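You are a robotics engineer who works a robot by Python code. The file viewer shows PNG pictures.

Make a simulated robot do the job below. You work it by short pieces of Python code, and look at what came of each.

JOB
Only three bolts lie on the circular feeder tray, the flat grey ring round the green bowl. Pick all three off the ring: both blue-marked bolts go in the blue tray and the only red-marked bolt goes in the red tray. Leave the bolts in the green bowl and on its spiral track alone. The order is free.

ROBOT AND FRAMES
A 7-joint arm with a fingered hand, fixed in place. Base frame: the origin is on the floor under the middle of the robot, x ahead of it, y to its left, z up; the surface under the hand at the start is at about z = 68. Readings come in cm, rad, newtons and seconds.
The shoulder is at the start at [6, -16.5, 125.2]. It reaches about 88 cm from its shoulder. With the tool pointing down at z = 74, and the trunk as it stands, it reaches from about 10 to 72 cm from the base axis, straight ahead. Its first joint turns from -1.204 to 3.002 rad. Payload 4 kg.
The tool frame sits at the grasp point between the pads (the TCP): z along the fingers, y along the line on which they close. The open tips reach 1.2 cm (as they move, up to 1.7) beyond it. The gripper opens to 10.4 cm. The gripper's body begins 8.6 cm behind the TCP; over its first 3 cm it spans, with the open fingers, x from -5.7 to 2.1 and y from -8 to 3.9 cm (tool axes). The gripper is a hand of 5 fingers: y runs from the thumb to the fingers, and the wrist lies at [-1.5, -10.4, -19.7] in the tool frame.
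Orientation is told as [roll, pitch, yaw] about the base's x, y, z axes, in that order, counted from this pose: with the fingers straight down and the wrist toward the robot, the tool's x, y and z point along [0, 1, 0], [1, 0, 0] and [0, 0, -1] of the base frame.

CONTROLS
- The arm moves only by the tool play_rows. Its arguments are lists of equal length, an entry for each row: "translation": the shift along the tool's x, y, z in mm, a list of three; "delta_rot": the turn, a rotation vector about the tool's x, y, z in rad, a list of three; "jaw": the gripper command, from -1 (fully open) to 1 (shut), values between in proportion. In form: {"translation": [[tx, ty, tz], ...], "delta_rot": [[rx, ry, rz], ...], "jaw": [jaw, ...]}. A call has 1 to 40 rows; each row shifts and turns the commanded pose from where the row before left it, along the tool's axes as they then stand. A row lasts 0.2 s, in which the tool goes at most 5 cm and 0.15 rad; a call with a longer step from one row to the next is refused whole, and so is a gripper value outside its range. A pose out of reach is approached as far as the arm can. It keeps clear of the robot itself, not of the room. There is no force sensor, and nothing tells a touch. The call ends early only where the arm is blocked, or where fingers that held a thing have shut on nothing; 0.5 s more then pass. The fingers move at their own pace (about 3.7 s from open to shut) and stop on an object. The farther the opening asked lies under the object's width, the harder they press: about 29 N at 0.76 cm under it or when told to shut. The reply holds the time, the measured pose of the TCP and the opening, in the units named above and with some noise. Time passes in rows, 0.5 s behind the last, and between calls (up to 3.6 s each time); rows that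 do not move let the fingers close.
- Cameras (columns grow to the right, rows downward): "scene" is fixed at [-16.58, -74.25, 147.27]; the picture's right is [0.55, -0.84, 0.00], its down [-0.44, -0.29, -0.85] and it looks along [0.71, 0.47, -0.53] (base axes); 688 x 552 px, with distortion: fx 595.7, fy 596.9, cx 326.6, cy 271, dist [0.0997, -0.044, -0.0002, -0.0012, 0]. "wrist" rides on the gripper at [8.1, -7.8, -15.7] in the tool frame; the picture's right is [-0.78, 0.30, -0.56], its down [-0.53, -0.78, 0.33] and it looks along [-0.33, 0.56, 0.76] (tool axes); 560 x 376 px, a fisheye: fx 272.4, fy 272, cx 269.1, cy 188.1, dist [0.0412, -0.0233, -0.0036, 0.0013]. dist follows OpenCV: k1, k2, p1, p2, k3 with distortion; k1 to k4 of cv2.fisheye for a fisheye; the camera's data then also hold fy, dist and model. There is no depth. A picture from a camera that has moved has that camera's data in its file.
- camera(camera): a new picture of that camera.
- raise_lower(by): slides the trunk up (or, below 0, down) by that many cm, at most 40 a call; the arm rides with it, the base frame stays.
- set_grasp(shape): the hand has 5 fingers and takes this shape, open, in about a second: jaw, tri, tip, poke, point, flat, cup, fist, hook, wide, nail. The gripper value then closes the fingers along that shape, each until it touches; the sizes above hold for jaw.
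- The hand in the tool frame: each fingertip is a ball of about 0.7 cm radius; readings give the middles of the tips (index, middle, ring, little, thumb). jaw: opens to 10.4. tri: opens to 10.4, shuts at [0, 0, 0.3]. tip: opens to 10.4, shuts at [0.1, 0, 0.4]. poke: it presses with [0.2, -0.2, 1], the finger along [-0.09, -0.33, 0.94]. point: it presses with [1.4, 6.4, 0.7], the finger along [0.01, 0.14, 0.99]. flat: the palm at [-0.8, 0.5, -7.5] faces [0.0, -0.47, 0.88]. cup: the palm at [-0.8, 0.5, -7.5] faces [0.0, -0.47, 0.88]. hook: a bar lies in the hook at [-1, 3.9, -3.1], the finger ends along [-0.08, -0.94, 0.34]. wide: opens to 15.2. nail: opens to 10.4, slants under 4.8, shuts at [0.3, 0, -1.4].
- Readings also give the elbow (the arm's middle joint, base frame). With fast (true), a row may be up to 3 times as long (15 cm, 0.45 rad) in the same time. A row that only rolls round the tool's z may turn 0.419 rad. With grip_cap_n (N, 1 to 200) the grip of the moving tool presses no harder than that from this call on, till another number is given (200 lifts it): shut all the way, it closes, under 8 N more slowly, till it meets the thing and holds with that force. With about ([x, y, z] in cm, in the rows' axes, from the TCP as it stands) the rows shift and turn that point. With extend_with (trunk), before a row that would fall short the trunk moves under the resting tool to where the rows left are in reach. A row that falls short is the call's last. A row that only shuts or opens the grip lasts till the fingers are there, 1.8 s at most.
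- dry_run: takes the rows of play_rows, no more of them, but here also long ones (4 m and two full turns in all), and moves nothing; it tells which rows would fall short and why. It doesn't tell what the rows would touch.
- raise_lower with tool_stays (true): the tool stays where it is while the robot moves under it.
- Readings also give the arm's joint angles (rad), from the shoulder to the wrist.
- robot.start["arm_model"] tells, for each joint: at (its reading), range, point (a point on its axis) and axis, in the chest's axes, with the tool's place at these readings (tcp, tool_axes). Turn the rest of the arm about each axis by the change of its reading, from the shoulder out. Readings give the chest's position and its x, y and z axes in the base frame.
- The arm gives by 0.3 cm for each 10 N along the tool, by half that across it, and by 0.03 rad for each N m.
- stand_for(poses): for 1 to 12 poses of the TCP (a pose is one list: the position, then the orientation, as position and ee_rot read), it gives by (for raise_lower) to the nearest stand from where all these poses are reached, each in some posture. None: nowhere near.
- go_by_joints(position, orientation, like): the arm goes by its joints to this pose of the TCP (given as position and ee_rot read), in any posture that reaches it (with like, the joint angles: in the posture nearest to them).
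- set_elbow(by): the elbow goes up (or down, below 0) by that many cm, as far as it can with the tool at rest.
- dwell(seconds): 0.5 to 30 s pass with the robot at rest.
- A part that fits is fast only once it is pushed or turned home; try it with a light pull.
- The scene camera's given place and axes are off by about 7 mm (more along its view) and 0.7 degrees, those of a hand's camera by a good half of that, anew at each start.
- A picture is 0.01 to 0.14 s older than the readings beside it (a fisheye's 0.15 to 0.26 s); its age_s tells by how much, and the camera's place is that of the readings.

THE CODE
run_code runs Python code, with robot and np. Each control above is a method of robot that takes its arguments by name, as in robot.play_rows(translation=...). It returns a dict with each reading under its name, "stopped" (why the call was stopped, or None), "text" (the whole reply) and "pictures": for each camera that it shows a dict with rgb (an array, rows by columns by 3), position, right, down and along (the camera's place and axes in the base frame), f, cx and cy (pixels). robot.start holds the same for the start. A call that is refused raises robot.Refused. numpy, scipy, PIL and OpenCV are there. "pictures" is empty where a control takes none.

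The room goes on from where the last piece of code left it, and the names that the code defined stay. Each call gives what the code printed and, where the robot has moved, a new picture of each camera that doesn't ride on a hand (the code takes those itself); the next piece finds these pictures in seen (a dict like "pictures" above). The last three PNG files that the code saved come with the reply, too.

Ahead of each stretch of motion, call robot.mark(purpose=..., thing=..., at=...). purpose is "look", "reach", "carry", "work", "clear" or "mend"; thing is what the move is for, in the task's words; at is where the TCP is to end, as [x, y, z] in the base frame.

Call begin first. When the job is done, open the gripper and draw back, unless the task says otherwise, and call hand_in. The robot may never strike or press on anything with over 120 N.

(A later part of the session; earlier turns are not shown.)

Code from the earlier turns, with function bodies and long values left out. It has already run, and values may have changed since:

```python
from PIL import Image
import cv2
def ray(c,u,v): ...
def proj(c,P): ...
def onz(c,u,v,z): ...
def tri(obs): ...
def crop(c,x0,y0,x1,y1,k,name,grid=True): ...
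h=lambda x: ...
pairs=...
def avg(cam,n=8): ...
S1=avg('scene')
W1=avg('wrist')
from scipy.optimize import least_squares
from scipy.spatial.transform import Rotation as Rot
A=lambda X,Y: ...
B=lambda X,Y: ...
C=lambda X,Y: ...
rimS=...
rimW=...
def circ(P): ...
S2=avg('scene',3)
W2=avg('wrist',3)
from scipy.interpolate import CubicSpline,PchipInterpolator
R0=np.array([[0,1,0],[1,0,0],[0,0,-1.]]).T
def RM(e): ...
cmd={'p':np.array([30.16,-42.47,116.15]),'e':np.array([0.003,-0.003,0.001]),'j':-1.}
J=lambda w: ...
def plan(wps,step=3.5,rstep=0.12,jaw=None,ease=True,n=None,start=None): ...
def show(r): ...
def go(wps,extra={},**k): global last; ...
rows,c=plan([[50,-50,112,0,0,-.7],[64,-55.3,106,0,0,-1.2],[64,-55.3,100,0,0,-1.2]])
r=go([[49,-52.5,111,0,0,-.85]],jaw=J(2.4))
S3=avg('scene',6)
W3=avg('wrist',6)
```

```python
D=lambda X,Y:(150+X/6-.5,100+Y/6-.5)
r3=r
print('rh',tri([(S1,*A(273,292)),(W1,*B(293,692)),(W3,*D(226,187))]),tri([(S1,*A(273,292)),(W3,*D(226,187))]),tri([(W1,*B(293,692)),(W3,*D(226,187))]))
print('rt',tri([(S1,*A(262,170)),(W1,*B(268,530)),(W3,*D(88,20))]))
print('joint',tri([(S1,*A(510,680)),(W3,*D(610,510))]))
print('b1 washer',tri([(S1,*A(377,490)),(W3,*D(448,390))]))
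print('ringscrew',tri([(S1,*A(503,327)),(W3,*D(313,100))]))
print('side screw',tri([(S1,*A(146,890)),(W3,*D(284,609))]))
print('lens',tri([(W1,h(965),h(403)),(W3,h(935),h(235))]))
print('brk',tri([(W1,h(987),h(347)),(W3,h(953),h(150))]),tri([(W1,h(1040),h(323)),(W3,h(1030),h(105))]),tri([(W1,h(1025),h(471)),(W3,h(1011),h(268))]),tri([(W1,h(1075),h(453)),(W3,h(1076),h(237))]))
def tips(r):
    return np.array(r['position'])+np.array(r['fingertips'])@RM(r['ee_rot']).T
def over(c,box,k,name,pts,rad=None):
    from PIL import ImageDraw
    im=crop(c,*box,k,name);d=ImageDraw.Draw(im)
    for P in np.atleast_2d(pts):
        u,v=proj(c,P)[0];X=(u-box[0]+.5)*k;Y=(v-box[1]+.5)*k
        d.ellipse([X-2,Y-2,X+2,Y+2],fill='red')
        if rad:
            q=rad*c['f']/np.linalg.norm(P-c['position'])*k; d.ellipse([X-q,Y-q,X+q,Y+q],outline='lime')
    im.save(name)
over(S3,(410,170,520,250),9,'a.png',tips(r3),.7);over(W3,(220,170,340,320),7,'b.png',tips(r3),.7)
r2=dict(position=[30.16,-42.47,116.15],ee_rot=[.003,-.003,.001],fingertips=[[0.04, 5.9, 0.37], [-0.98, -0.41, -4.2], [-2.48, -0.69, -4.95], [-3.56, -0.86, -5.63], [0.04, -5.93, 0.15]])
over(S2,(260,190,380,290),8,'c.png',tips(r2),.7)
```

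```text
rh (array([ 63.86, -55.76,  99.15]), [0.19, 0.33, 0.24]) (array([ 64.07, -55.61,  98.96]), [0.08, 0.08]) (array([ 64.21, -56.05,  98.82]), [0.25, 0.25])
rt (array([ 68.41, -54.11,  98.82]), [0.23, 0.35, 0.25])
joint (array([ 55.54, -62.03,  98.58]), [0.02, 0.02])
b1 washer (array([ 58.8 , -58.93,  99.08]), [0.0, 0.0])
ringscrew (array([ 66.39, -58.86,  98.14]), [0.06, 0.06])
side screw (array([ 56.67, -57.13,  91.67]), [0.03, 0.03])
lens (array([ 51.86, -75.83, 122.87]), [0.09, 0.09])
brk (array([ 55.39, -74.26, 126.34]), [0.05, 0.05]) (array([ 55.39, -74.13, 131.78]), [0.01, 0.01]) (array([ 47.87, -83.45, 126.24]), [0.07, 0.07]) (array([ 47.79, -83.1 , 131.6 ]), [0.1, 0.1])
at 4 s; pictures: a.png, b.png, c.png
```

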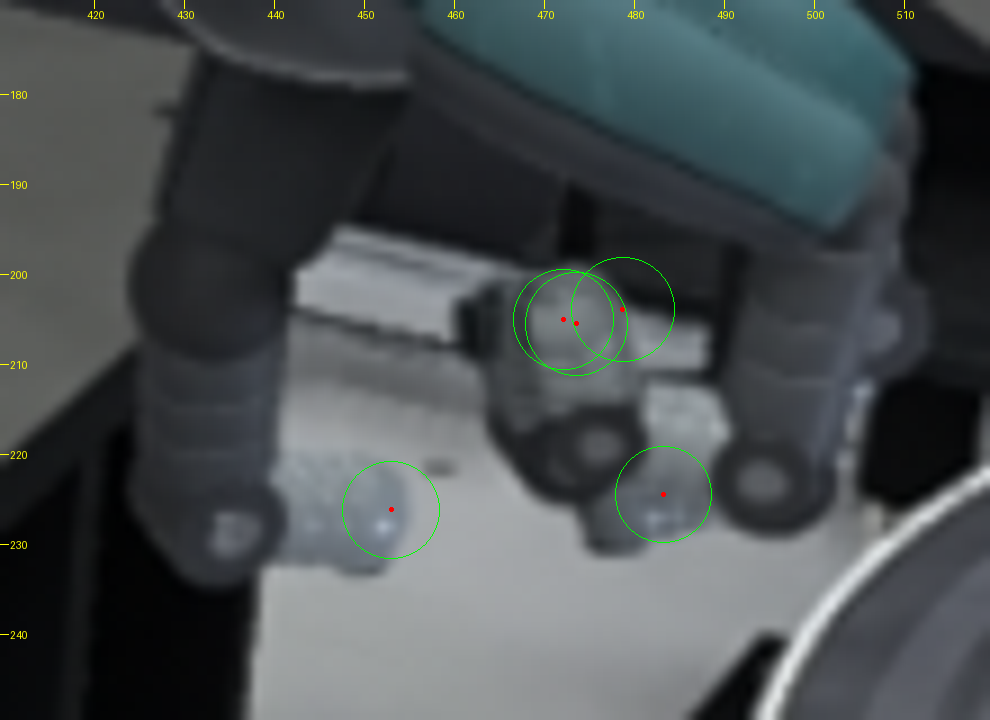

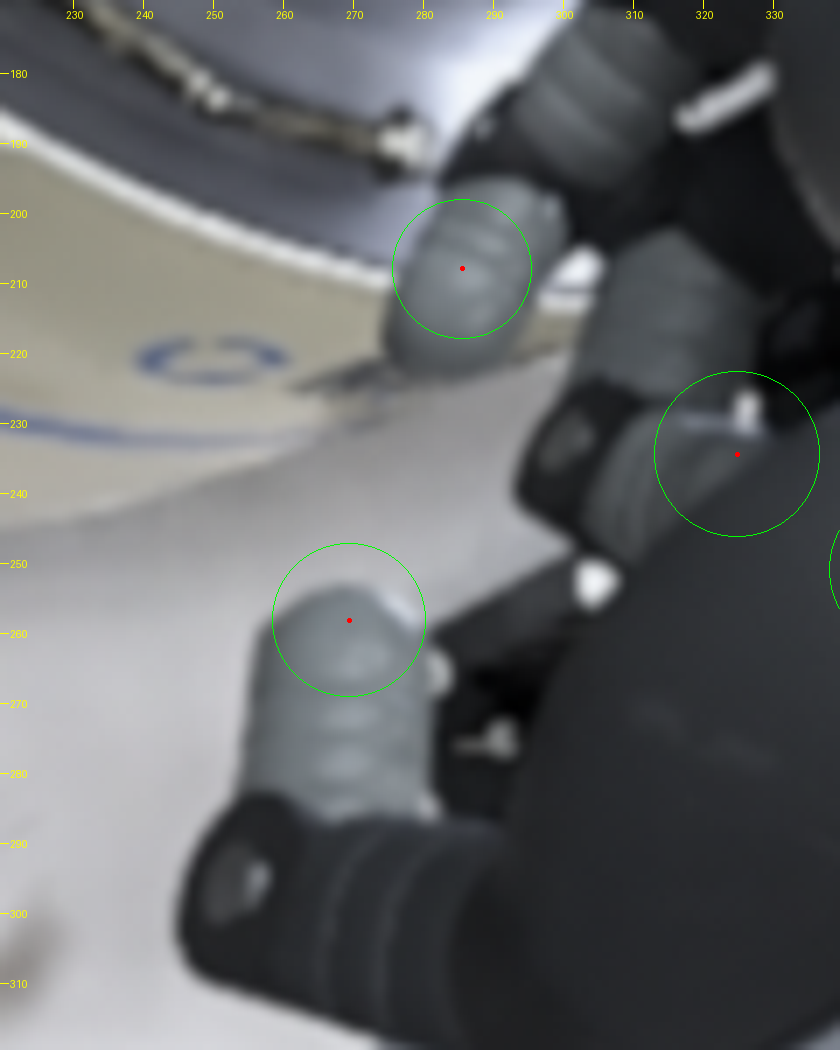

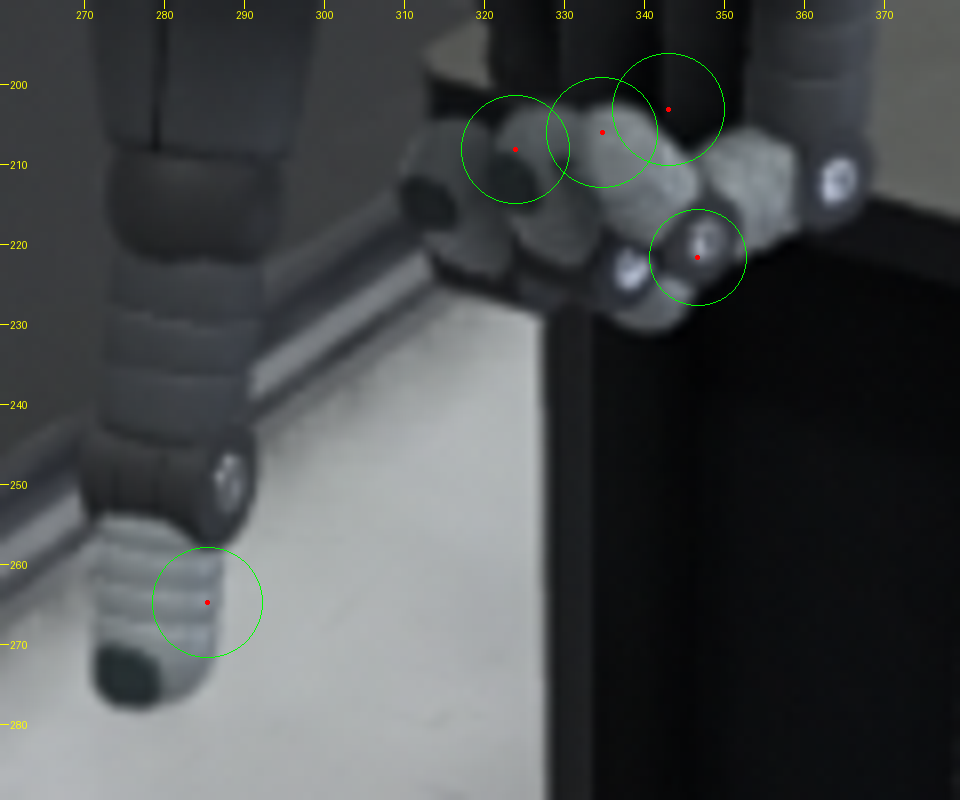

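```python
from PIL import ImageDraw
cams={'S':S1,'S2':S2,'S3':S3,'W1':W1,'W2':W2,'W3':W3}
F={'rh':{'S':A(273,292),'W1':B(293,692),'W3':D(226,187)},
'ringscrew':{'S':A(503,327),'W3':D(313,100)},
'side1':{'S':A(146,890),'W3':D(284,609)},
'side2':{'S':(h(973),h(846)),'W1':(h(511),h(413)),'W3':D(100,757)},
'logo':{'S':(h(1084),h(758)),'W1':(h(632),h(445)),'W3':D(601,728)},
'ped1':{'S':(h(789),h(421)),'W1':(h(484),h(87))},
'ped2':{'S':(h(858),h(365)),'W1':(h(528),h(42))},
'screw':{'S':(h(422),h(947)),'W1':(h(138),h(468))},
'cfr':{'S':(h(735),h(767)),'W1':(h(399),h(410)),'W3':(h(250),h(662))},
'cfl':{'S':(h(659),h(731)),'W1':(h(336),h(371)),'W3':(h(168),h(694))},
'cbr':{'S':(h(832),h(629)),'W1':(h(474),h(275)),'W3':(h(168),h(427))},
'stain':{'W1':(h(460),h(575)),'W3':(h(422),h(617))},
'brk1':{'W1':(h(987),h(347)),'W3':(h(953),h(150))},
'brk2':{'W1':(h(1040),h(323)),'W3':(h(1030),h(105))},
'brk3':{'W1':(h(1025),h(471)),'W3':(h(1011),h(268))},
'brk4':{'W1':(h(1075),h(453)),'W3':(h(1076),h(237))},
'btfr':{'S':(h(560),h(832)),'W1':(h(230),h(383)),'W3':(h(100),h(703))},
'stripe':{'S':(h(1009),h(785)),'W1':(h(563),h(416)),'W3':D(277,733)},
'trackred':{'S':C(668,135),'W1':B(637,343),'W3':(h(403),h(22))},
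}
def mont(items,name,R=10,k=7,cols=8):
    W=(2*R+1)*k;rows=-(-len(items)//cols);im=Image.new('RGB',(cols*(W+3),rows*(W+3)));d=ImageDraw.Draw(im)
    for i,(lab,c,(u,v)) in enumerate(items):
        M=np.array([[k,0,W/2-.5-k*u],[0,k,W/2-.5-k*v]]);pa=cv2.warpAffine(c['rgb'],M,(W,W),flags=cv2.INTER_CUBIC)
        x,y=i%cols*(W+3),i//cols*(W+3);im.paste(Image.fromarray(pa),(x,y));d.text((x+2,y+2),lab,fill='yellow');d.ellipse([x+W/2-2,y+W/2-2,x+W/2+1,y+W/2+1],fill='lime')
    im.save(name)
mont([(k+' '+c,cams[c],p) for k,o in F.items() for c,p in o.items()],'a.png')
over(W2,(200,150,330,360),5,'b.png',tips(r2),.7)
```

```text
at 4 s; pictures: a.png, b.png
```

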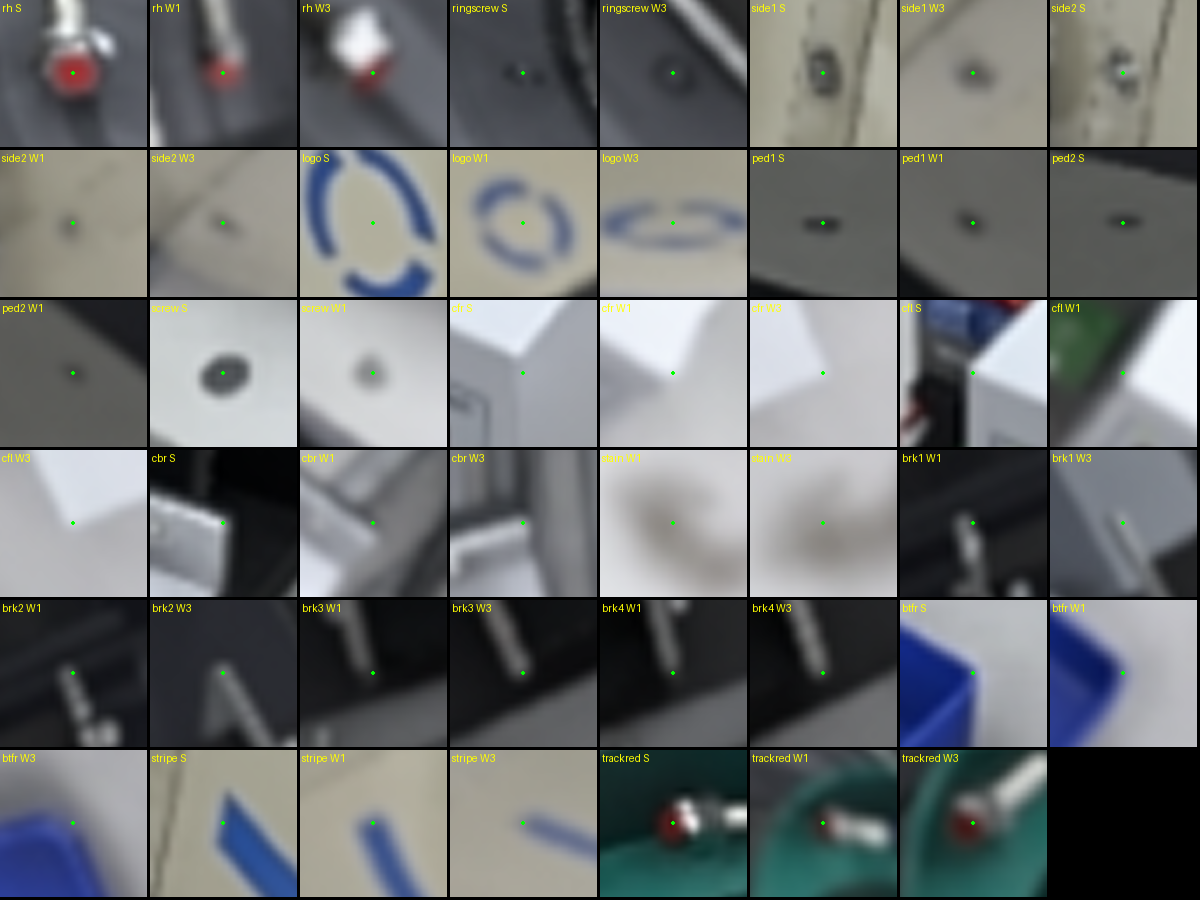

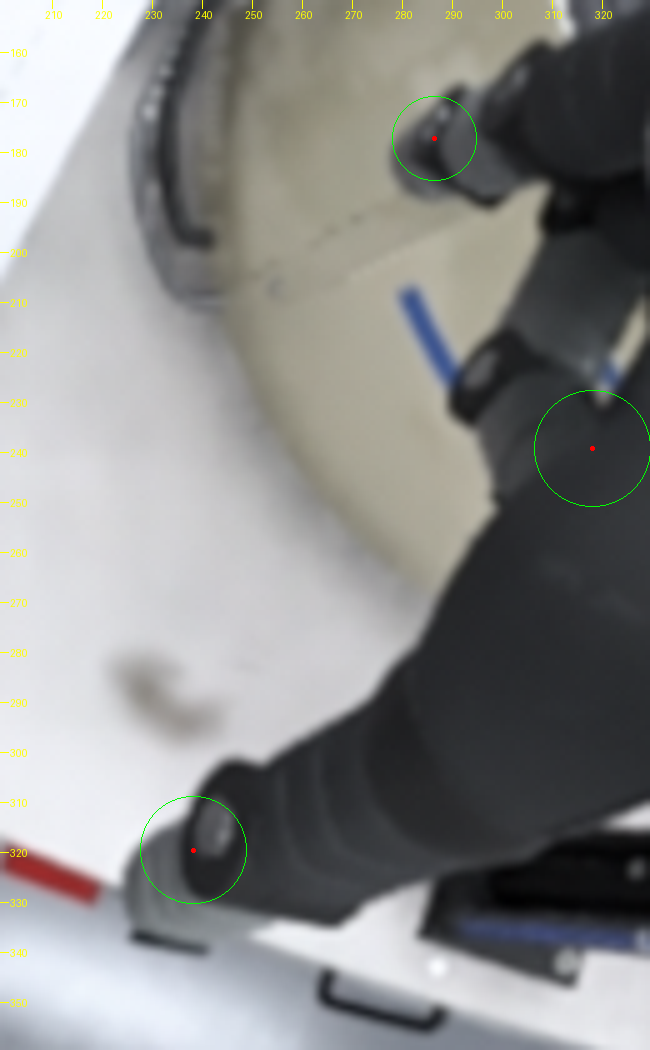

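```python
def nudge(k,c,du,dv): F[k][c]=(F[k][c][0]+du,F[k][c][1]+dv)
nudge('cfr','S',-.3,-2);nudge('logo','S',-.3,0);nudge('logo','W1',0,.3);nudge('logo','W3',0,.3);nudge('side2','W1',-.4,.4);nudge('side2','W3',0,.3)
nudge('ped1','W1',-.3,0);nudge('ped1','S',0,.2);nudge('ped2','W1',.3,0);nudge('screw','S',.4,.3);nudge('screw','W1',-.3,0);nudge('cbr','W1',.3,1.2);nudge('brk1','W1',-1.2,0);nudge('brk2','W1',-1,0);nudge('brk3','W1',-1,-.5);nudge('brk4','W1',0,-.5);nudge('trackred','W3',-.8,.3)
for k in('stain','btfr'):F.pop(k)
t2=tips(r2);t3=tips(r3)
KN=[('S2',t2[4],(278.2,270.8)),('S2',t2[0],(340.3,224.8)),('S3',t3[4],(449.2,227.3)),('S3',t3[0],(479.3,226)),
('W3',t3[4],(268.4,264.5)),('W3',t3[0],(284.3,213.3)),('W2',t2[4],(236,326.5)),('W2',t2[0],(286,181.3))]
def adj(c,q):
    M=np.array([c['right'],c['down'],c['along']]).T
    U,_,V=np.linalg.svd(M);M=U@V
    N=M@Rot.from_rotvec(q[3:6]).as_matrix();o=dict(c);o['position']=c['position']+M@q[:3];o['right'],o['down'],o['along']=N.T;return o
def BA():
    global qS,qW,PT,CC
    ks=list(F);P0=np.array([tri([(cams[c],*p) for c,p in F[k].items()])[0] for k in ks])
    wn=[c for c in cams if c[0]=='W']
    def cc(x): return {n:(adj(c,x[:6]) if n[0]=='S' else adj(c,x[6:12]+x[12+6*wn.index(n):18+6*wn.index(n)])) for n,c in cams.items()}
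    m=12+6*len(wn)
    sig=np.r_[.5,.5,.9,[.008]*3,.3,.3,.5,[.005]*3,np.tile([.03]*3+[.001]*3,len(wn))]
    def res(x):
        K=cc(x);P=x[m:].reshape(-1,3);o=[x[:m]/sig]
        for k,p in zip(ks,P):
            for c,uv in F[k].items(): o.append((proj(K[c],p)[0]-uv)/.5)
        for c,p,uv in KN: o.append((proj(K[c],p)[0]-uv)/1.)
        return np.concatenate(o)
    s=least_squares(res,np.r_[np.zeros(m),P0.ravel()],loss='soft_l1',x_scale='jac')
    qS,qW=s.x[:6],s.x[6:12];PT=dict(zip(ks,s.x[m:].reshape(-1,3)));CC=cc(s.x)
    cov=np.sqrt(np.diag(np.linalg.inv(s.jac.T@s.jac)))
    print(qS.round(4),qW.round(4),'rms',np.sqrt(np.mean(s.fun[m:]**2)).round(2))
    for i,k in enumerate(ks): print(k,PT[k].round(2),cov[m+3*i:m+3*i+3].round(2),[(proj(CC[c],PT[k])[0]-uv).round(1).tolist() for c,uv in F[k].items()])
    print([(c,(proj(CC[c],p)[0]-uv).round(1).tolist()) for c,p,uv in KN])
BA()
rim3=[D(*p) for p in[(5,150),(100,268),(200,368),(300,452),(400,520),(500,575),(600,618),(750,660)]]+[(h(a),h(b)) for a,b in[(243,85),(250,40),(275,5),(250,150)]]
for z in(98,98.5,99,99.5,100):
    print(z,circ([onz(CC['S'],*p,z) for p in rimS]),circ([onz(CC['W1'],*p,z) for p in rimW]),circ([onz(CC['W3'],*p,z) for p in rim3]),circ([onz(CC['S'],*p,z) for p in rimS]+[onz(CC['W1'],*p,z) for p in rimW]+[onz(CC['W3'],*p,z) for p in rim3]))
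```

```text
[ 0.4841 -0.2609  1.1216  0.0039  0.0025  0.0131] [ 0.0727 -0.2377  0.4811  0.003  -0.0006 -0.0025] rms 0.5
rh [ 64.21 -55.85  99.19] [0.14 0.11 0.17] [[0.1, 0.0], [-0.0, -0.2], [0.0, 0.1]]
ringscrew [ 66.55 -59.06  98.33] [0.15 0.12 0.18] [[-0.0, 0.0], [0.0, -0.0]]
side1 [ 56.89 -57.26  92.09] [0.12 0.1  0.18] [[0.3, -0.1], [-0.2, 0.2]]
side2 [ 57.08 -57.2   74.83] [0.17 0.13 0.28] [[0.1, -0.1], [-0.4, -0.1], [0.2, 0.0]]
logo [ 51.72 -64.54  91.73] [0.11 0.1  0.17] [[0.0, 0.1], [-0.2, -0.3], [0.2, 0.0]]
ped1 [ 73.35 -30.89  99.32] [0.47 0.21 0.31] [[-0.1, 0.1], [0.1, -0.1]]
ped2 [ 88.01 -30.95  99.45] [0.67 0.25 0.38] [[-0.0, 0.0], [0.0, -0.0]]
screw [ 29.23 -22.34  68.67] [0.22 0.23 0.41] [[-0.1, 0.0], [0.1, -0.0]]
cfr [ 43.81 -42.26  86.49] [0.13 0.11 0.2 ] [[-0.3, -0.3], [-0.4, 0.4], [0.3, -0.7]]
cfl [ 43.75 -35.71  86.55] [0.14 0.14 0.18] [[-0.0, 0.0], [0.6, 0.7], [-0.9, 0.1]]
cbr [ 60.16 -42.28  88.68] [0.14 0.12 0.21] [[-0.1, -0.2], [-0.1, 0.5], [-0.0, -0.1]]
brk1 [ 55.56 -73.5  126.08] [0.13 0.23 0.14] [[0.1, -0.1], [-0.1, 0.1]]
brk2 [ 55.58 -73.43 131.4 ] [0.14 0.22 0.16] [[0.1, -0.0], [-0.0, 0.0]]
brk3 [ 48.32 -82.66 125.98] [0.14 0.25 0.16] [[-0.0, 0.0], [0.0, -0.0]]
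brk4 [ 48.26 -82.55 131.35] [0.15 0.25 0.18] [[0.2, -0.1], [-0.2, 0.1]]
stripe [ 55.06 -59.49  84.12] [0.14 0.11 0.22] [[0.1, -0.0], [-0.9, -0.4], [0.4, 0.0]]
trackred [ 84.97 -63.28 101.48] [0.31 0.18 0.24] [[-0.0, 0.1], [0.3, 0.1], [-0.1, -0.0]]
[('S2', [0.0, -0.5]), ('S2', [0.4, 0.5]), ('S3', [-0.5, 1.0]), ('S3', [0.1, 0.2]), ('W3', [-0.3, 0.2]), ('W3', [0.6, -0.5]), ('W2', [0.1, 0.6]), ('W2', [0.0, -0.5])]
98 (array([ 76.45, -77.46,  27.64]), np.float64(0.066)) (array([ 76.14, -76.6 ,  26.42]), np.float64(0.147)) (array([ 75.98, -77.7 ,  27.57]), np.float64(0.083)) (array([ 75.95, -76.95,  26.95]), np.float64(0.235))
98.5 (array([ 75.51, -77.42,  27.36]), np.float64(0.066)) (array([ 75.34, -75.97,  26.02]), np.float64(0.144)) (array([ 75.53, -77.06,  27.08]), np.float64(0.081)) (array([ 75.23, -76.56,  26.57]), np.float64(0.159))
99 (array([ 74.58, -77.39,  27.08]), np.float64(0.065)) (array([ 74.55, -75.34,  25.63]), np.float64(0.142)) (array([ 75.08, -76.42,  26.6 ]), np.float64(0.08)) (array([ 74.51, -76.18,  26.21]), np.float64(0.253))
99.5 (array([ 73.64, -77.35,  26.8 ]), np.float64(0.064)) (array([ 73.76, -74.71,  25.24]), np.float64(0.14)) (array([ 74.63, -75.78,  26.11]), np.float64(0.078)) (array([ 73.78, -75.83,  25.86]), np.float64(0.413))
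100 (array([ 72.7 , -77.32,  26.51]), np.float64(0.064)) (array([ 72.97, -74.09,  24.84]), np.float64(0.138)) (array([ 74.18, -75.14,  25.63]), np.float64(0.077)) (array([ 73.05, -75.49,  25.54]), np.float64(0.587))
at 4 s; pictures: none, as the robot has not moved
```

```python
S=CC['S'];W=CC['W3']
print('rt',tri([(S,*A(262,172)),(CC['W1'],*B(268,530)),(W,*D(86,18))]))
print('joint',tri([(S,*A(508,682)),(W,*D(615,512))]))
print('b1 washer',tri([(S,*A(377,493)),(W,*D(448,390))]))
print('b2 washer',tri([(S,*A(700,790)),(W,*D(755,543))]))
print('b1 head',onz(W,*D(412,367),99.15),'b2head',onz(S,*A(750,822),99.15))
ctr=np.array([75.5,-77.0])
def oncyl(c,u,v,R):
    o,d=ray(c,u,v);a=d[:2]@d[:2];b=(o[:2]-ctr)@d[:2];q=b*b-a*(((o[:2]-ctr)**2).sum()-R*R)
    return (o+d*(-b-np.sqrt(max(q,0)))/a).round(1)
print('inner',circ([onz(W,*D(*p),98.4) for p in[(290,5),(400,120),(500,205),(600,272),(700,322),(800,355),(930,375)]]+[onz(W,h(a),h(b),98.4) for a,b in[(351,90),(360,45),(360,140)]]))
for R in(17,17.5,18):
    print(R,[oncyl(W,*D(*p),R) for p in[(510,5),(650,125),(800,220),(920,275)]],[oncyl(W,h(a),h(b),R) for a,b in[(386,90),(405,140)]])
    print(R,[oncyl(S,*A(*p),R) for p in[(1070,500),(900,390),(780,270),(700,160)]])
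print('cover corner',tri([(S,*C(695,540)),(W,*D(922,290))]))
```

```text
rt (array([ 68.85, -54.24,  98.76]), [0.06, 0.08, 0.04])
joint (array([ 55.7 , -62.15,  98.86]), [0.01, 0.01])
b1 washer (array([ 59.02, -59.1 ,  99.26]), [0.03, 0.03])
b2 washer (array([ 54.12, -65.26,  99.11]), [0.01, 0.01])
b1 head [ 59.67795312 -58.53423531  99.15      ] b2head [ 53.6500861  -66.04408934  99.15      ]
inner (array([ 75.52, -76.84,  18.64]), np.float64(0.049))
17 [array([ 66.6, -62.5, 101.7]), array([ 63.4, -65. , 101.6]), array([ 60.8, -68.5, 101.3]), array([ 59.1, -72.4, 100.7])] [array([ 77.4, -60.1, 100.7]), array([ 72.7, -60.2, 100.6])]
17 [array([ 60.9, -68.3, 101.4]), array([ 63. , -65.5, 101.2]), array([ 65.7, -63.1, 101.2]), array([ 69.9, -60.9, 100.5])]
17.5 [array([ 66.3, -62.1, 102.2]), array([ 63.2, -64.6, 102. ]), array([ 60.5, -67.9, 101.8]), array([ 58.9, -71.5, 101.4])] [array([ 76.6, -59.5, 101.5]), array([ 72.2, -59.8, 101.1])]
17.5 [array([ 60.3, -68.4, 101.8]), array([ 62.2, -65.6, 101.7]), array([ 64.7, -63.2, 101.8]), array([ 67.9, -61.3, 101.6])]
18 [array([ 66. , -61.7, 102.6]), array([ 62.9, -64.1, 102.5]), array([ 60.3, -67.3, 102.4]), array([ 58.6, -70.7, 102.1])] [array([ 75.8, -59. , 102.2]), array([ 71.7, -59.4, 101.7])]
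18 [array([ 59.7, -68.4, 102.1]), array([ 61.5, -65.7, 102.1]), array([ 63.7, -63.4, 102.3]), array([ 66.4, -61.5, 102.4])]
cover corner (array([ 57.88, -69.22, 103.11]), [0.07, 0.07])
at 4 s; pictures: none, as the robot has not moved
```

```python
def gpose(head,tail,d=2.05):
    head=np.array(head[:2]);tail=np.array(tail[:2]);u=(tail-head)/np.linalg.norm(tail-head);g=head+d*u
    x=u if u[1]>0 else -u
    return g-.27*x,float(np.arctan2(-x[0],x[1]))
g,yaw=gpose([64.21,-55.85],[68.85,-54.24]);print(g,yaw)
robot.mark(purpose='reach',thing='red-marked bolt',at=[*g,97.7])
r4=go([[62.5,-54.8,106,0,0,-1.18],[*g,100.3,0,0,yaw]],jaw=J(1.9),step=3)
S4=avg('scene',6);W4=avg('wrist',6)
pts=np.vstack([tips(r4)[[0,4]],[[64.21,-55.85,99.19],[68.85,-54.24,98.76],[66.55,-59.06,98.33]]])
over(adj(W4,qW),(200,130,350,300),6,'a.png',pts);over(adj(S4,qS),(460,200,580,320),8,'b.png',pts,.7)
```

```text
[ 65.89164386 -55.26649857] -1.2368119976972454
{'stopped': None, 'time_s': 7.2, 'position': [65.85, -55.31, 100.21], 'ee_rot': [-0.008, -0.003, -1.233], 'opening': 1.91, 'joint angles': [1.176, 0.801, -0.819, 0.82, 0.468, -1.414, 1.122], 'elbow': [29.09, -39.99, 116.98]} tips [0.34, 1.65, -1.4] [0.27, -1.67, -1.58] chest [0.41, -0.57, 125.22]
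cmd [ 65.89 -55.27 100.3 ] [ 0.     0.    -1.237]
at 7 s; pictures: scene, a.png, b.png
```

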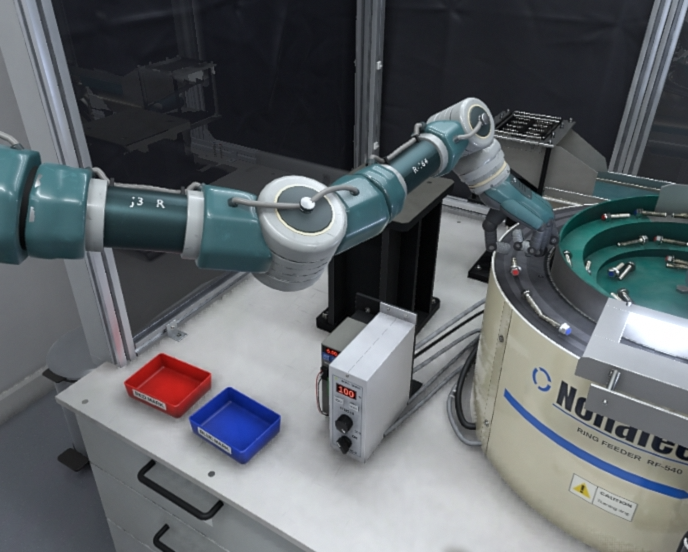

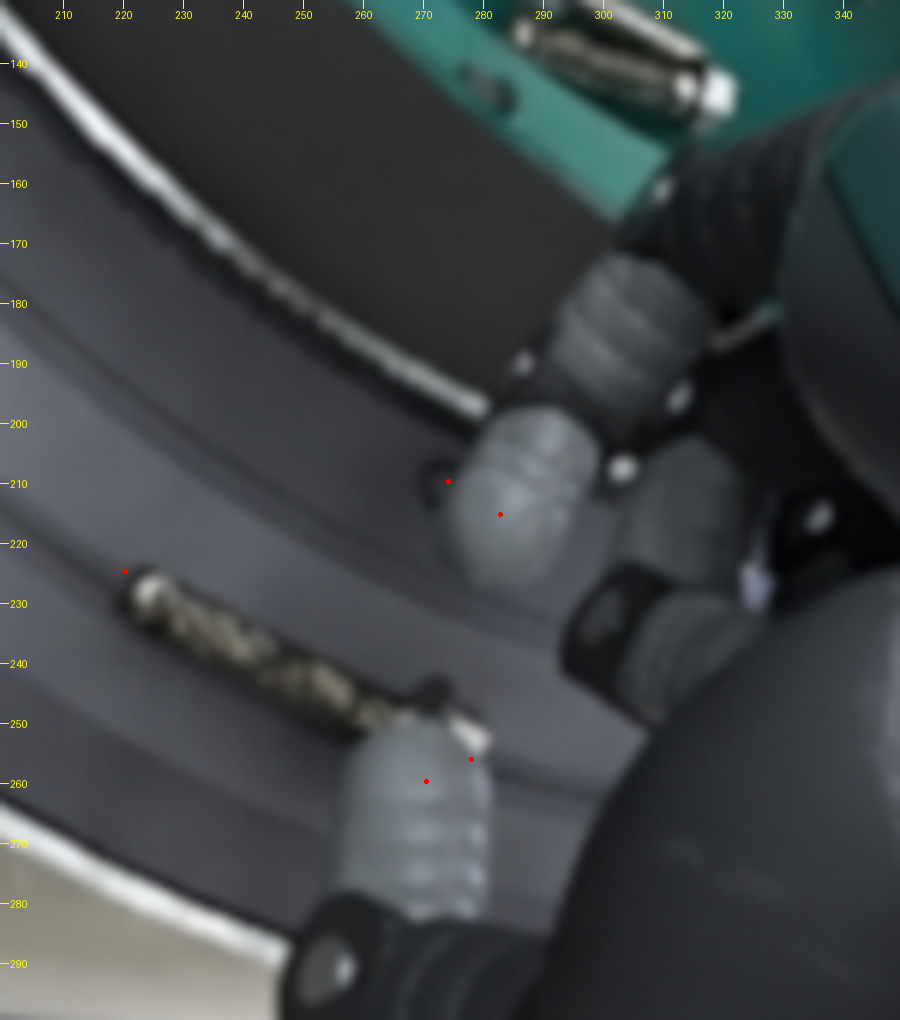

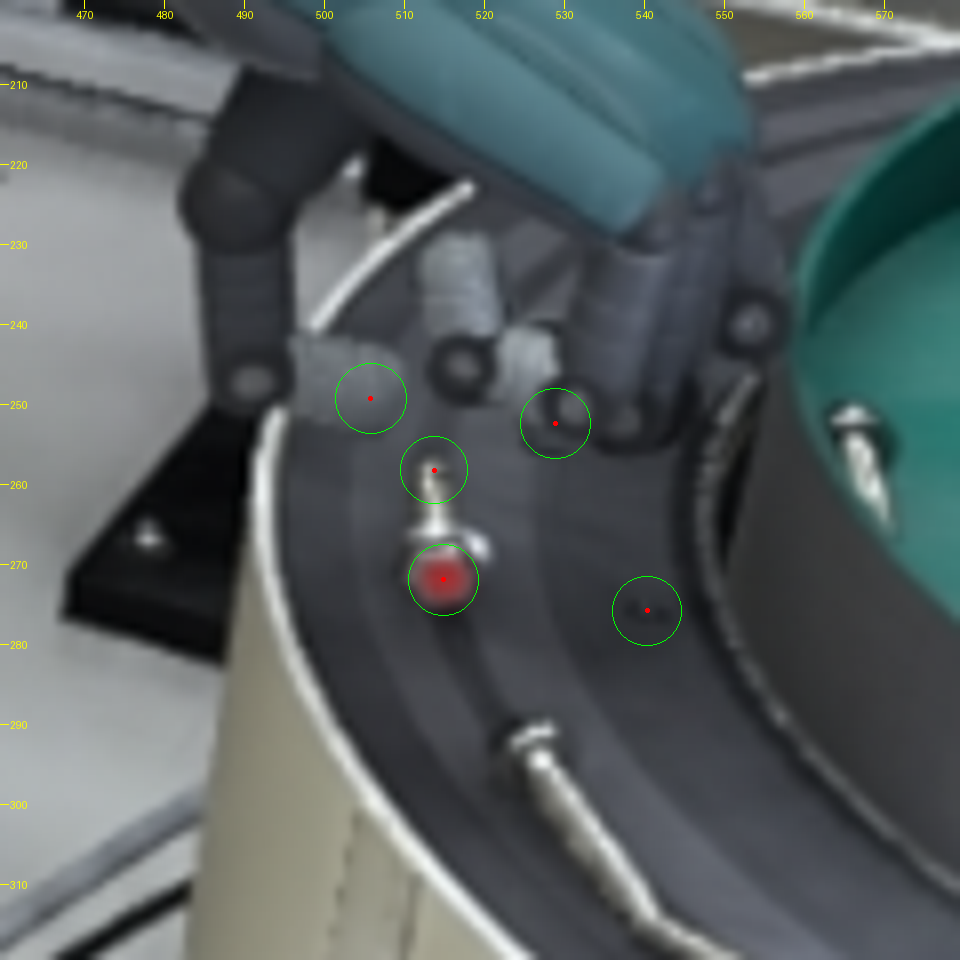

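```python
g=g+np.array([-.03,.07])
r5=go([[*g,97.7,0,0,yaw]],step=.9,n=4)
def grip(j,cap=None,n=1):
    global last
    ex={} if cap is None else dict(grip_cap_n=cap)
    last=robot.play_rows(translation=[[0,0,0]]*n,delta_rot=[[0,0,0]]*n,jaw=[j]*n,**ex);cmd['j']=j;show(last);return last
W5=avg('wrist',3)
r6=grip(1.,5)
S6=avg('scene',4);W6=avg('wrist',4)
crop(W5,200,150,350,300,5,'a.png');crop(W6,200,150,350,300,5,'b.png');crop(S6,460,210,580,330,7,'c.png')
```

```text
{'stopped': None, 'time_s': 8.4, 'position': [65.92, -55.15, 97.73], 'ee_rot': [-0.008, -0.003, -1.235], 'opening': 1.91, 'joint angles': [1.136, 0.787, -0.817, 0.799, 0.459, -1.37, 1.143], 'elbow': [29.32, -39.67, 116.09]} tips [0.34, 1.65, -1.4] [0.27, -1.67, -1.58] chest [0.41, -0.57, 125.22]
cmd [ 65.86 -55.2   97.7 ] [ 0.     0.    -1.237]
{'stopped': None, 'time_s': 9.9, 'position': [65.91, -55.13, 97.77], 'ee_rot': [-0.008, -0.003, -1.233], 'opening': 0.34, 'joint angles': [1.138, 0.787, -0.817, 0.799, 0.459, -1.37, 1.143], 'elbow': [29.32, -39.67, 116.09]} tips [0.36, 0.58, -1.39] [0.32, -1.08, -1.65] chest [0.39, -0.56, 125.23]
at 10 s; pictures: scene, a.png, b.png, c.png
```

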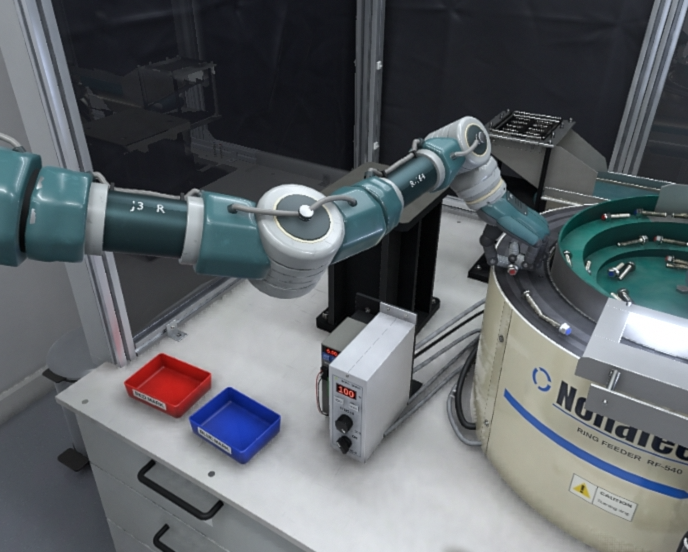

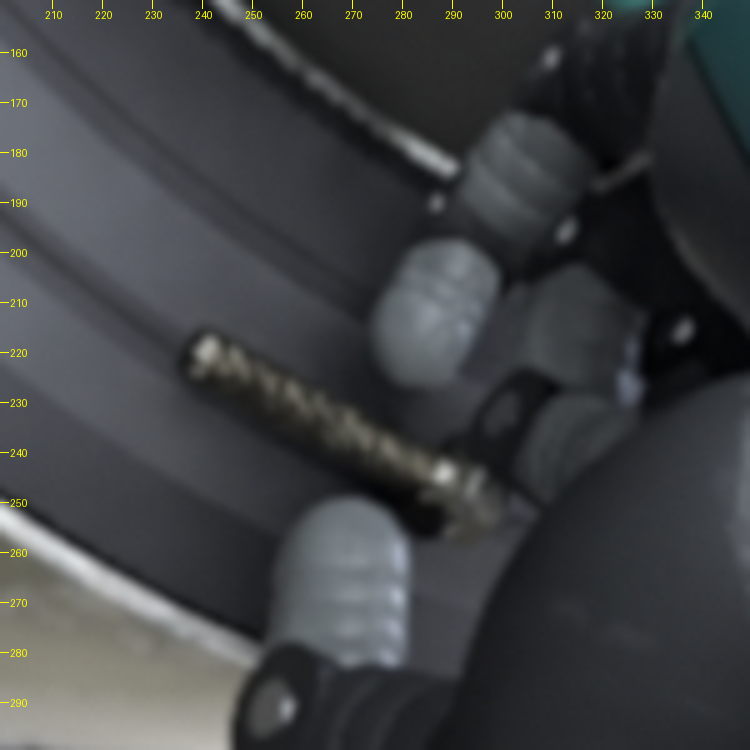

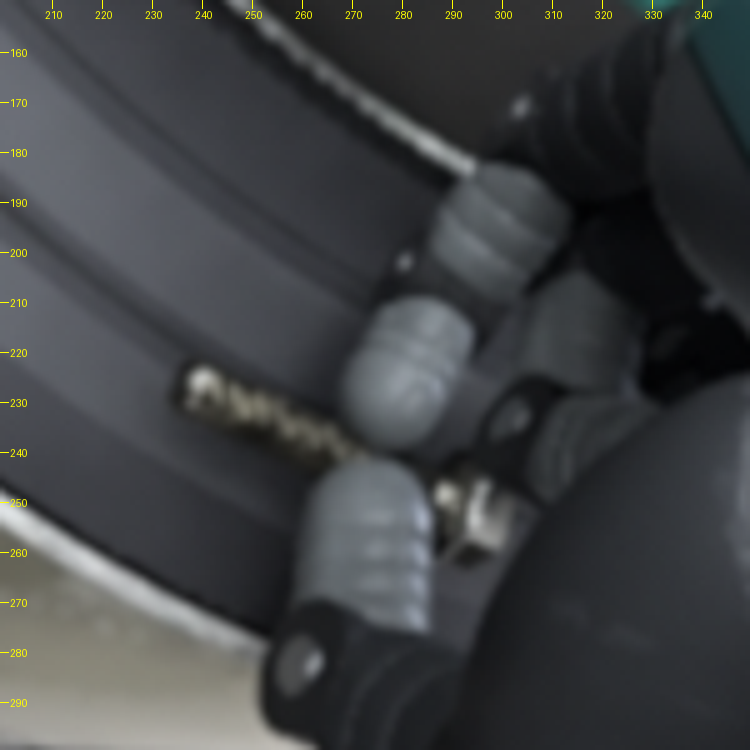

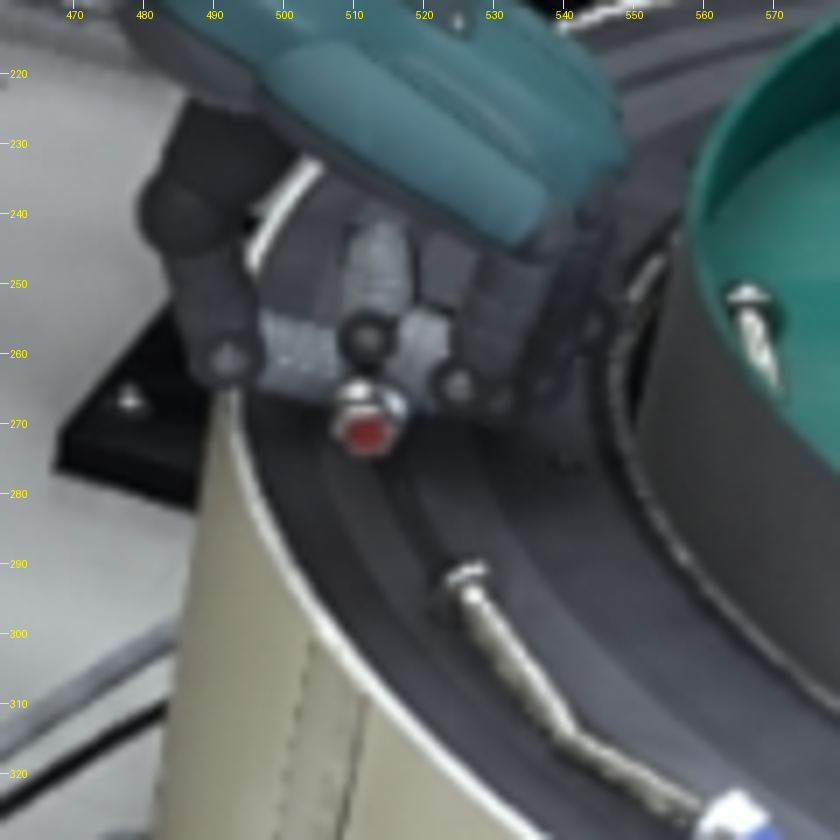

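```python
S6=avg('scene',10);W6=avg('wrist',10)
s6=adj(S6,qS);w6=adj(W6,qW);w5=adj(W5,qW);w4=adj(W4,qW)
print(tips(r6)[[0,4]])
print('tail before',tri([(S,*A(262,172)),(W,*D(86,18)),(w4,222.5,228),(w5,238.5,220)]))
print('head now',tri([(s6,511.4,271.2),(w6,300,256)]))
over(w6,(225,195,320,285),11,'a.png',tips(r6)[[0,4]],.67);over(s6,(480,245,550,290),14,'b.png',tips(r6)[[0,4]],.67)
```

```text
[[ 66.45097317 -55.55030553  99.15880931]
 [ 65.86480244 -53.99595351  99.41413982]]
tail before (array([ 68.65, -54.16,  98.84]), [0.11, 0.12, 0.06, 0.09])
head now (array([ 63.98, -55.44,  99.34]), [0.07, 0.07])
at 10 s; pictures: a.png, b.png
```

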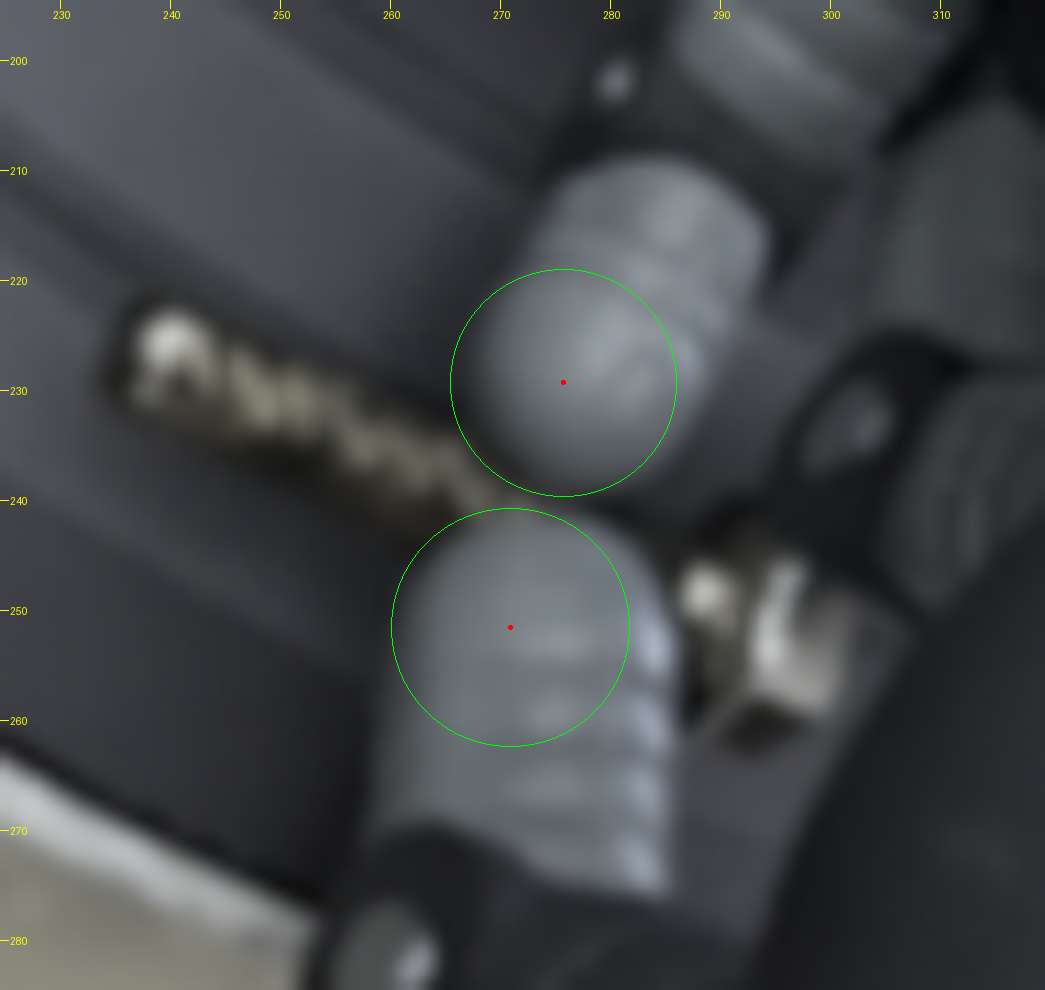

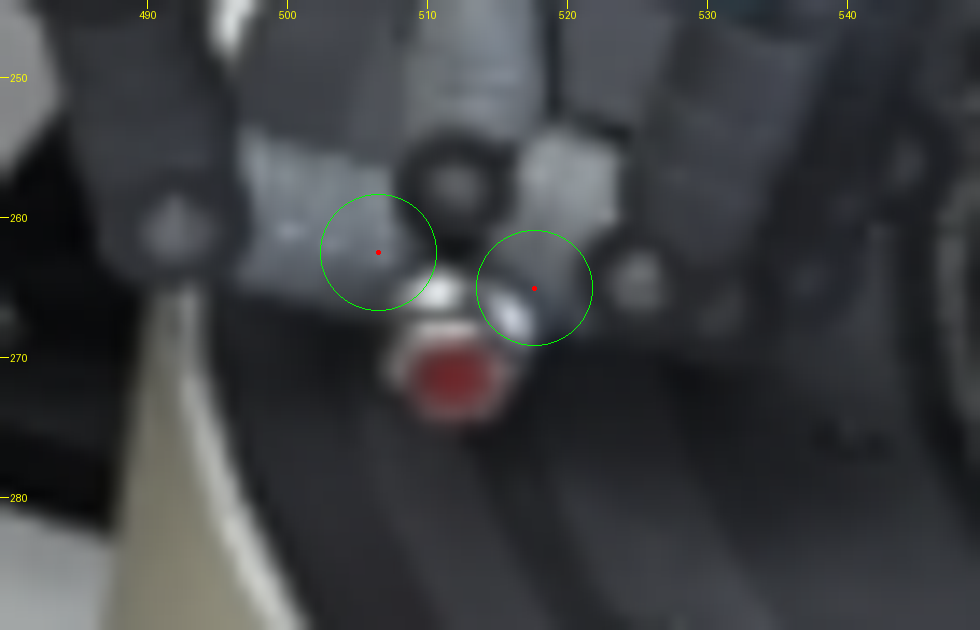

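```python
robot.mark(purpose='carry',thing='red-marked bolt',at=[39.5,-2.5,70])
r7=go([[*g,101.7,0,0,yaw]],n=5,ease=False)
S7=avg('scene',4);W7=avg('wrist',4)
crop(W7,200,150,350,300,5,'a.png');crop(S7,460,190,580,310,7,'b.png');crop(S1,100,330,300,480,6,'c.png')
def intool(c,r):
    R=RM(r['ee_rot']);o=dict(c);o['position']=R.T@(c['position']-np.array(r['position']))
    for k in('right','down','along'):o[k]=R.T@c[k]
    return o
T2,T3,T4,T6=[intool(S,r) for r in(r2,r3,r4,r6)];TW=intool(w6,r6)
print('littlePIP',tri([(T2,364,212),(T3,494,223),(T4,530.5,251),(T6,525,264.5)]))
print('littleDIP',tri([(T2,347.7,219.7),(T3,476,219),(T4,517.2,245.5),(T6,512,257.8)]))
print('thumbDIP',tri([(T4,491,247.3),(TW,259,293)]))
def onx(c,u,v,x):
    o,d=ray(c,u,v);return (o+d*(x-o[0])/d[0]).round(2)
print('idxPIP',onx(T4,553,240,0),onx(T6,544,256.3,0),'thumbMCP',onx(T4,488.5,224.5,.6),onx(T6,484.5,240,.6),'ringPIP',onx(T6,531,266.5,-3.5),'midPIP',onx(T6,536.5,264.5,-1.7))
for k,(a,b) in pairs.items():
    if 't' in k[:6]: print(k,tri([(S,h(a[0]),h(a[1])),(CC['W1'],h(b[0]),h(b[1]))]))
print('post',onz(S,h(245),h(733),68.3),onz(S,h(272),h(716),68.3),'wall',onz(S,h(640),h(445),68.3))
print('ped',[onz(S,h(a),h(b),99.4).round(1) for a,b in[(810,450),(630,395),(905,362)]])
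```

```text
{'stopped': None, 'time_s': 11.4, 'position': [65.82, -55.21, 101.72], 'ee_rot': [-0.008, -0.003, -1.235], 'opening': 0.31, 'joint angles': [1.192, 0.803, -0.801, 0.836, 0.457, -1.445, 1.107], 'elbow': [29.35, -39.79, 117.55]} tips [0.36, 0.58, -1.39] [0.32, -1.08, -1.65] chest [0.41, -0.57, 125.22]
cmd [ 65.86 -55.2  101.7 ] [ 0.     0.    -1.237]
littlePIP (array([-5.67,  0.94, -4.89]), [0.04, 0.02, 0.11, 0.13])
littleDIP (array([-4.78, -0.86, -5.02]), [0.43, 0.07, 0.16, 0.32])
thumbDIP (array([ 0.22, -3.81, -1.71]), [0.04, 0.04])
idxPIP [ 0.    4.54 -4.  ] [ 0.    3.97 -3.54] thumbMCP [ 0.6  -4.67 -5.29] [ 0.6  -4.76 -5.01] ringPIP [-3.5   1.98 -3.55] midPIP [-1.7   2.92 -2.97]
redtail (array([ 68.43, -54.31,  99.07]), [0.02, 0.02])
redtray far left (array([43.24,  2.41, 72.73]), [0.09, 0.09])
redtray far right (array([43.79, -9.7 , 72.97]), [0.03, 0.03])
redtray near right (array([ 34.55, -10.22,  72.33]), [0.15, 0.15])
rt near left (array([34.09,  2.4 , 72.42]), [0.08, 0.08])
bt far left (array([ 42.9, -14.6,  72.6]), [0.01, 0.01])
bt far right (array([ 42.2 , -26.63,  72.43]), [0.03, 0.03])
bt near right (array([ 33.14, -25.97,  72.03]), [0.31, 0.31])
bt near left (array([ 33.64, -14.03,  72.77]), [0.03, 0.03])
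ctrl top fr (array([ 44.08, -42.32,  85.94]), [0.11, 0.11])
ctrl top fl (array([ 43.92, -35.57,  86.35]), [0.03, 0.03])
post [39.76649623 10.71816694 68.3       ] [42.95159754 10.46802889 68.3       ] wall [113.09270889  12.05222676  68.3       ]
ped [array([ 69.2, -35.1,  99.4]), array([ 70.4, -15.5,  99.4]), array([ 91.2, -34.6,  99.4])]
at 11 s; pictures: scene, a.png, b.png, c.png
```

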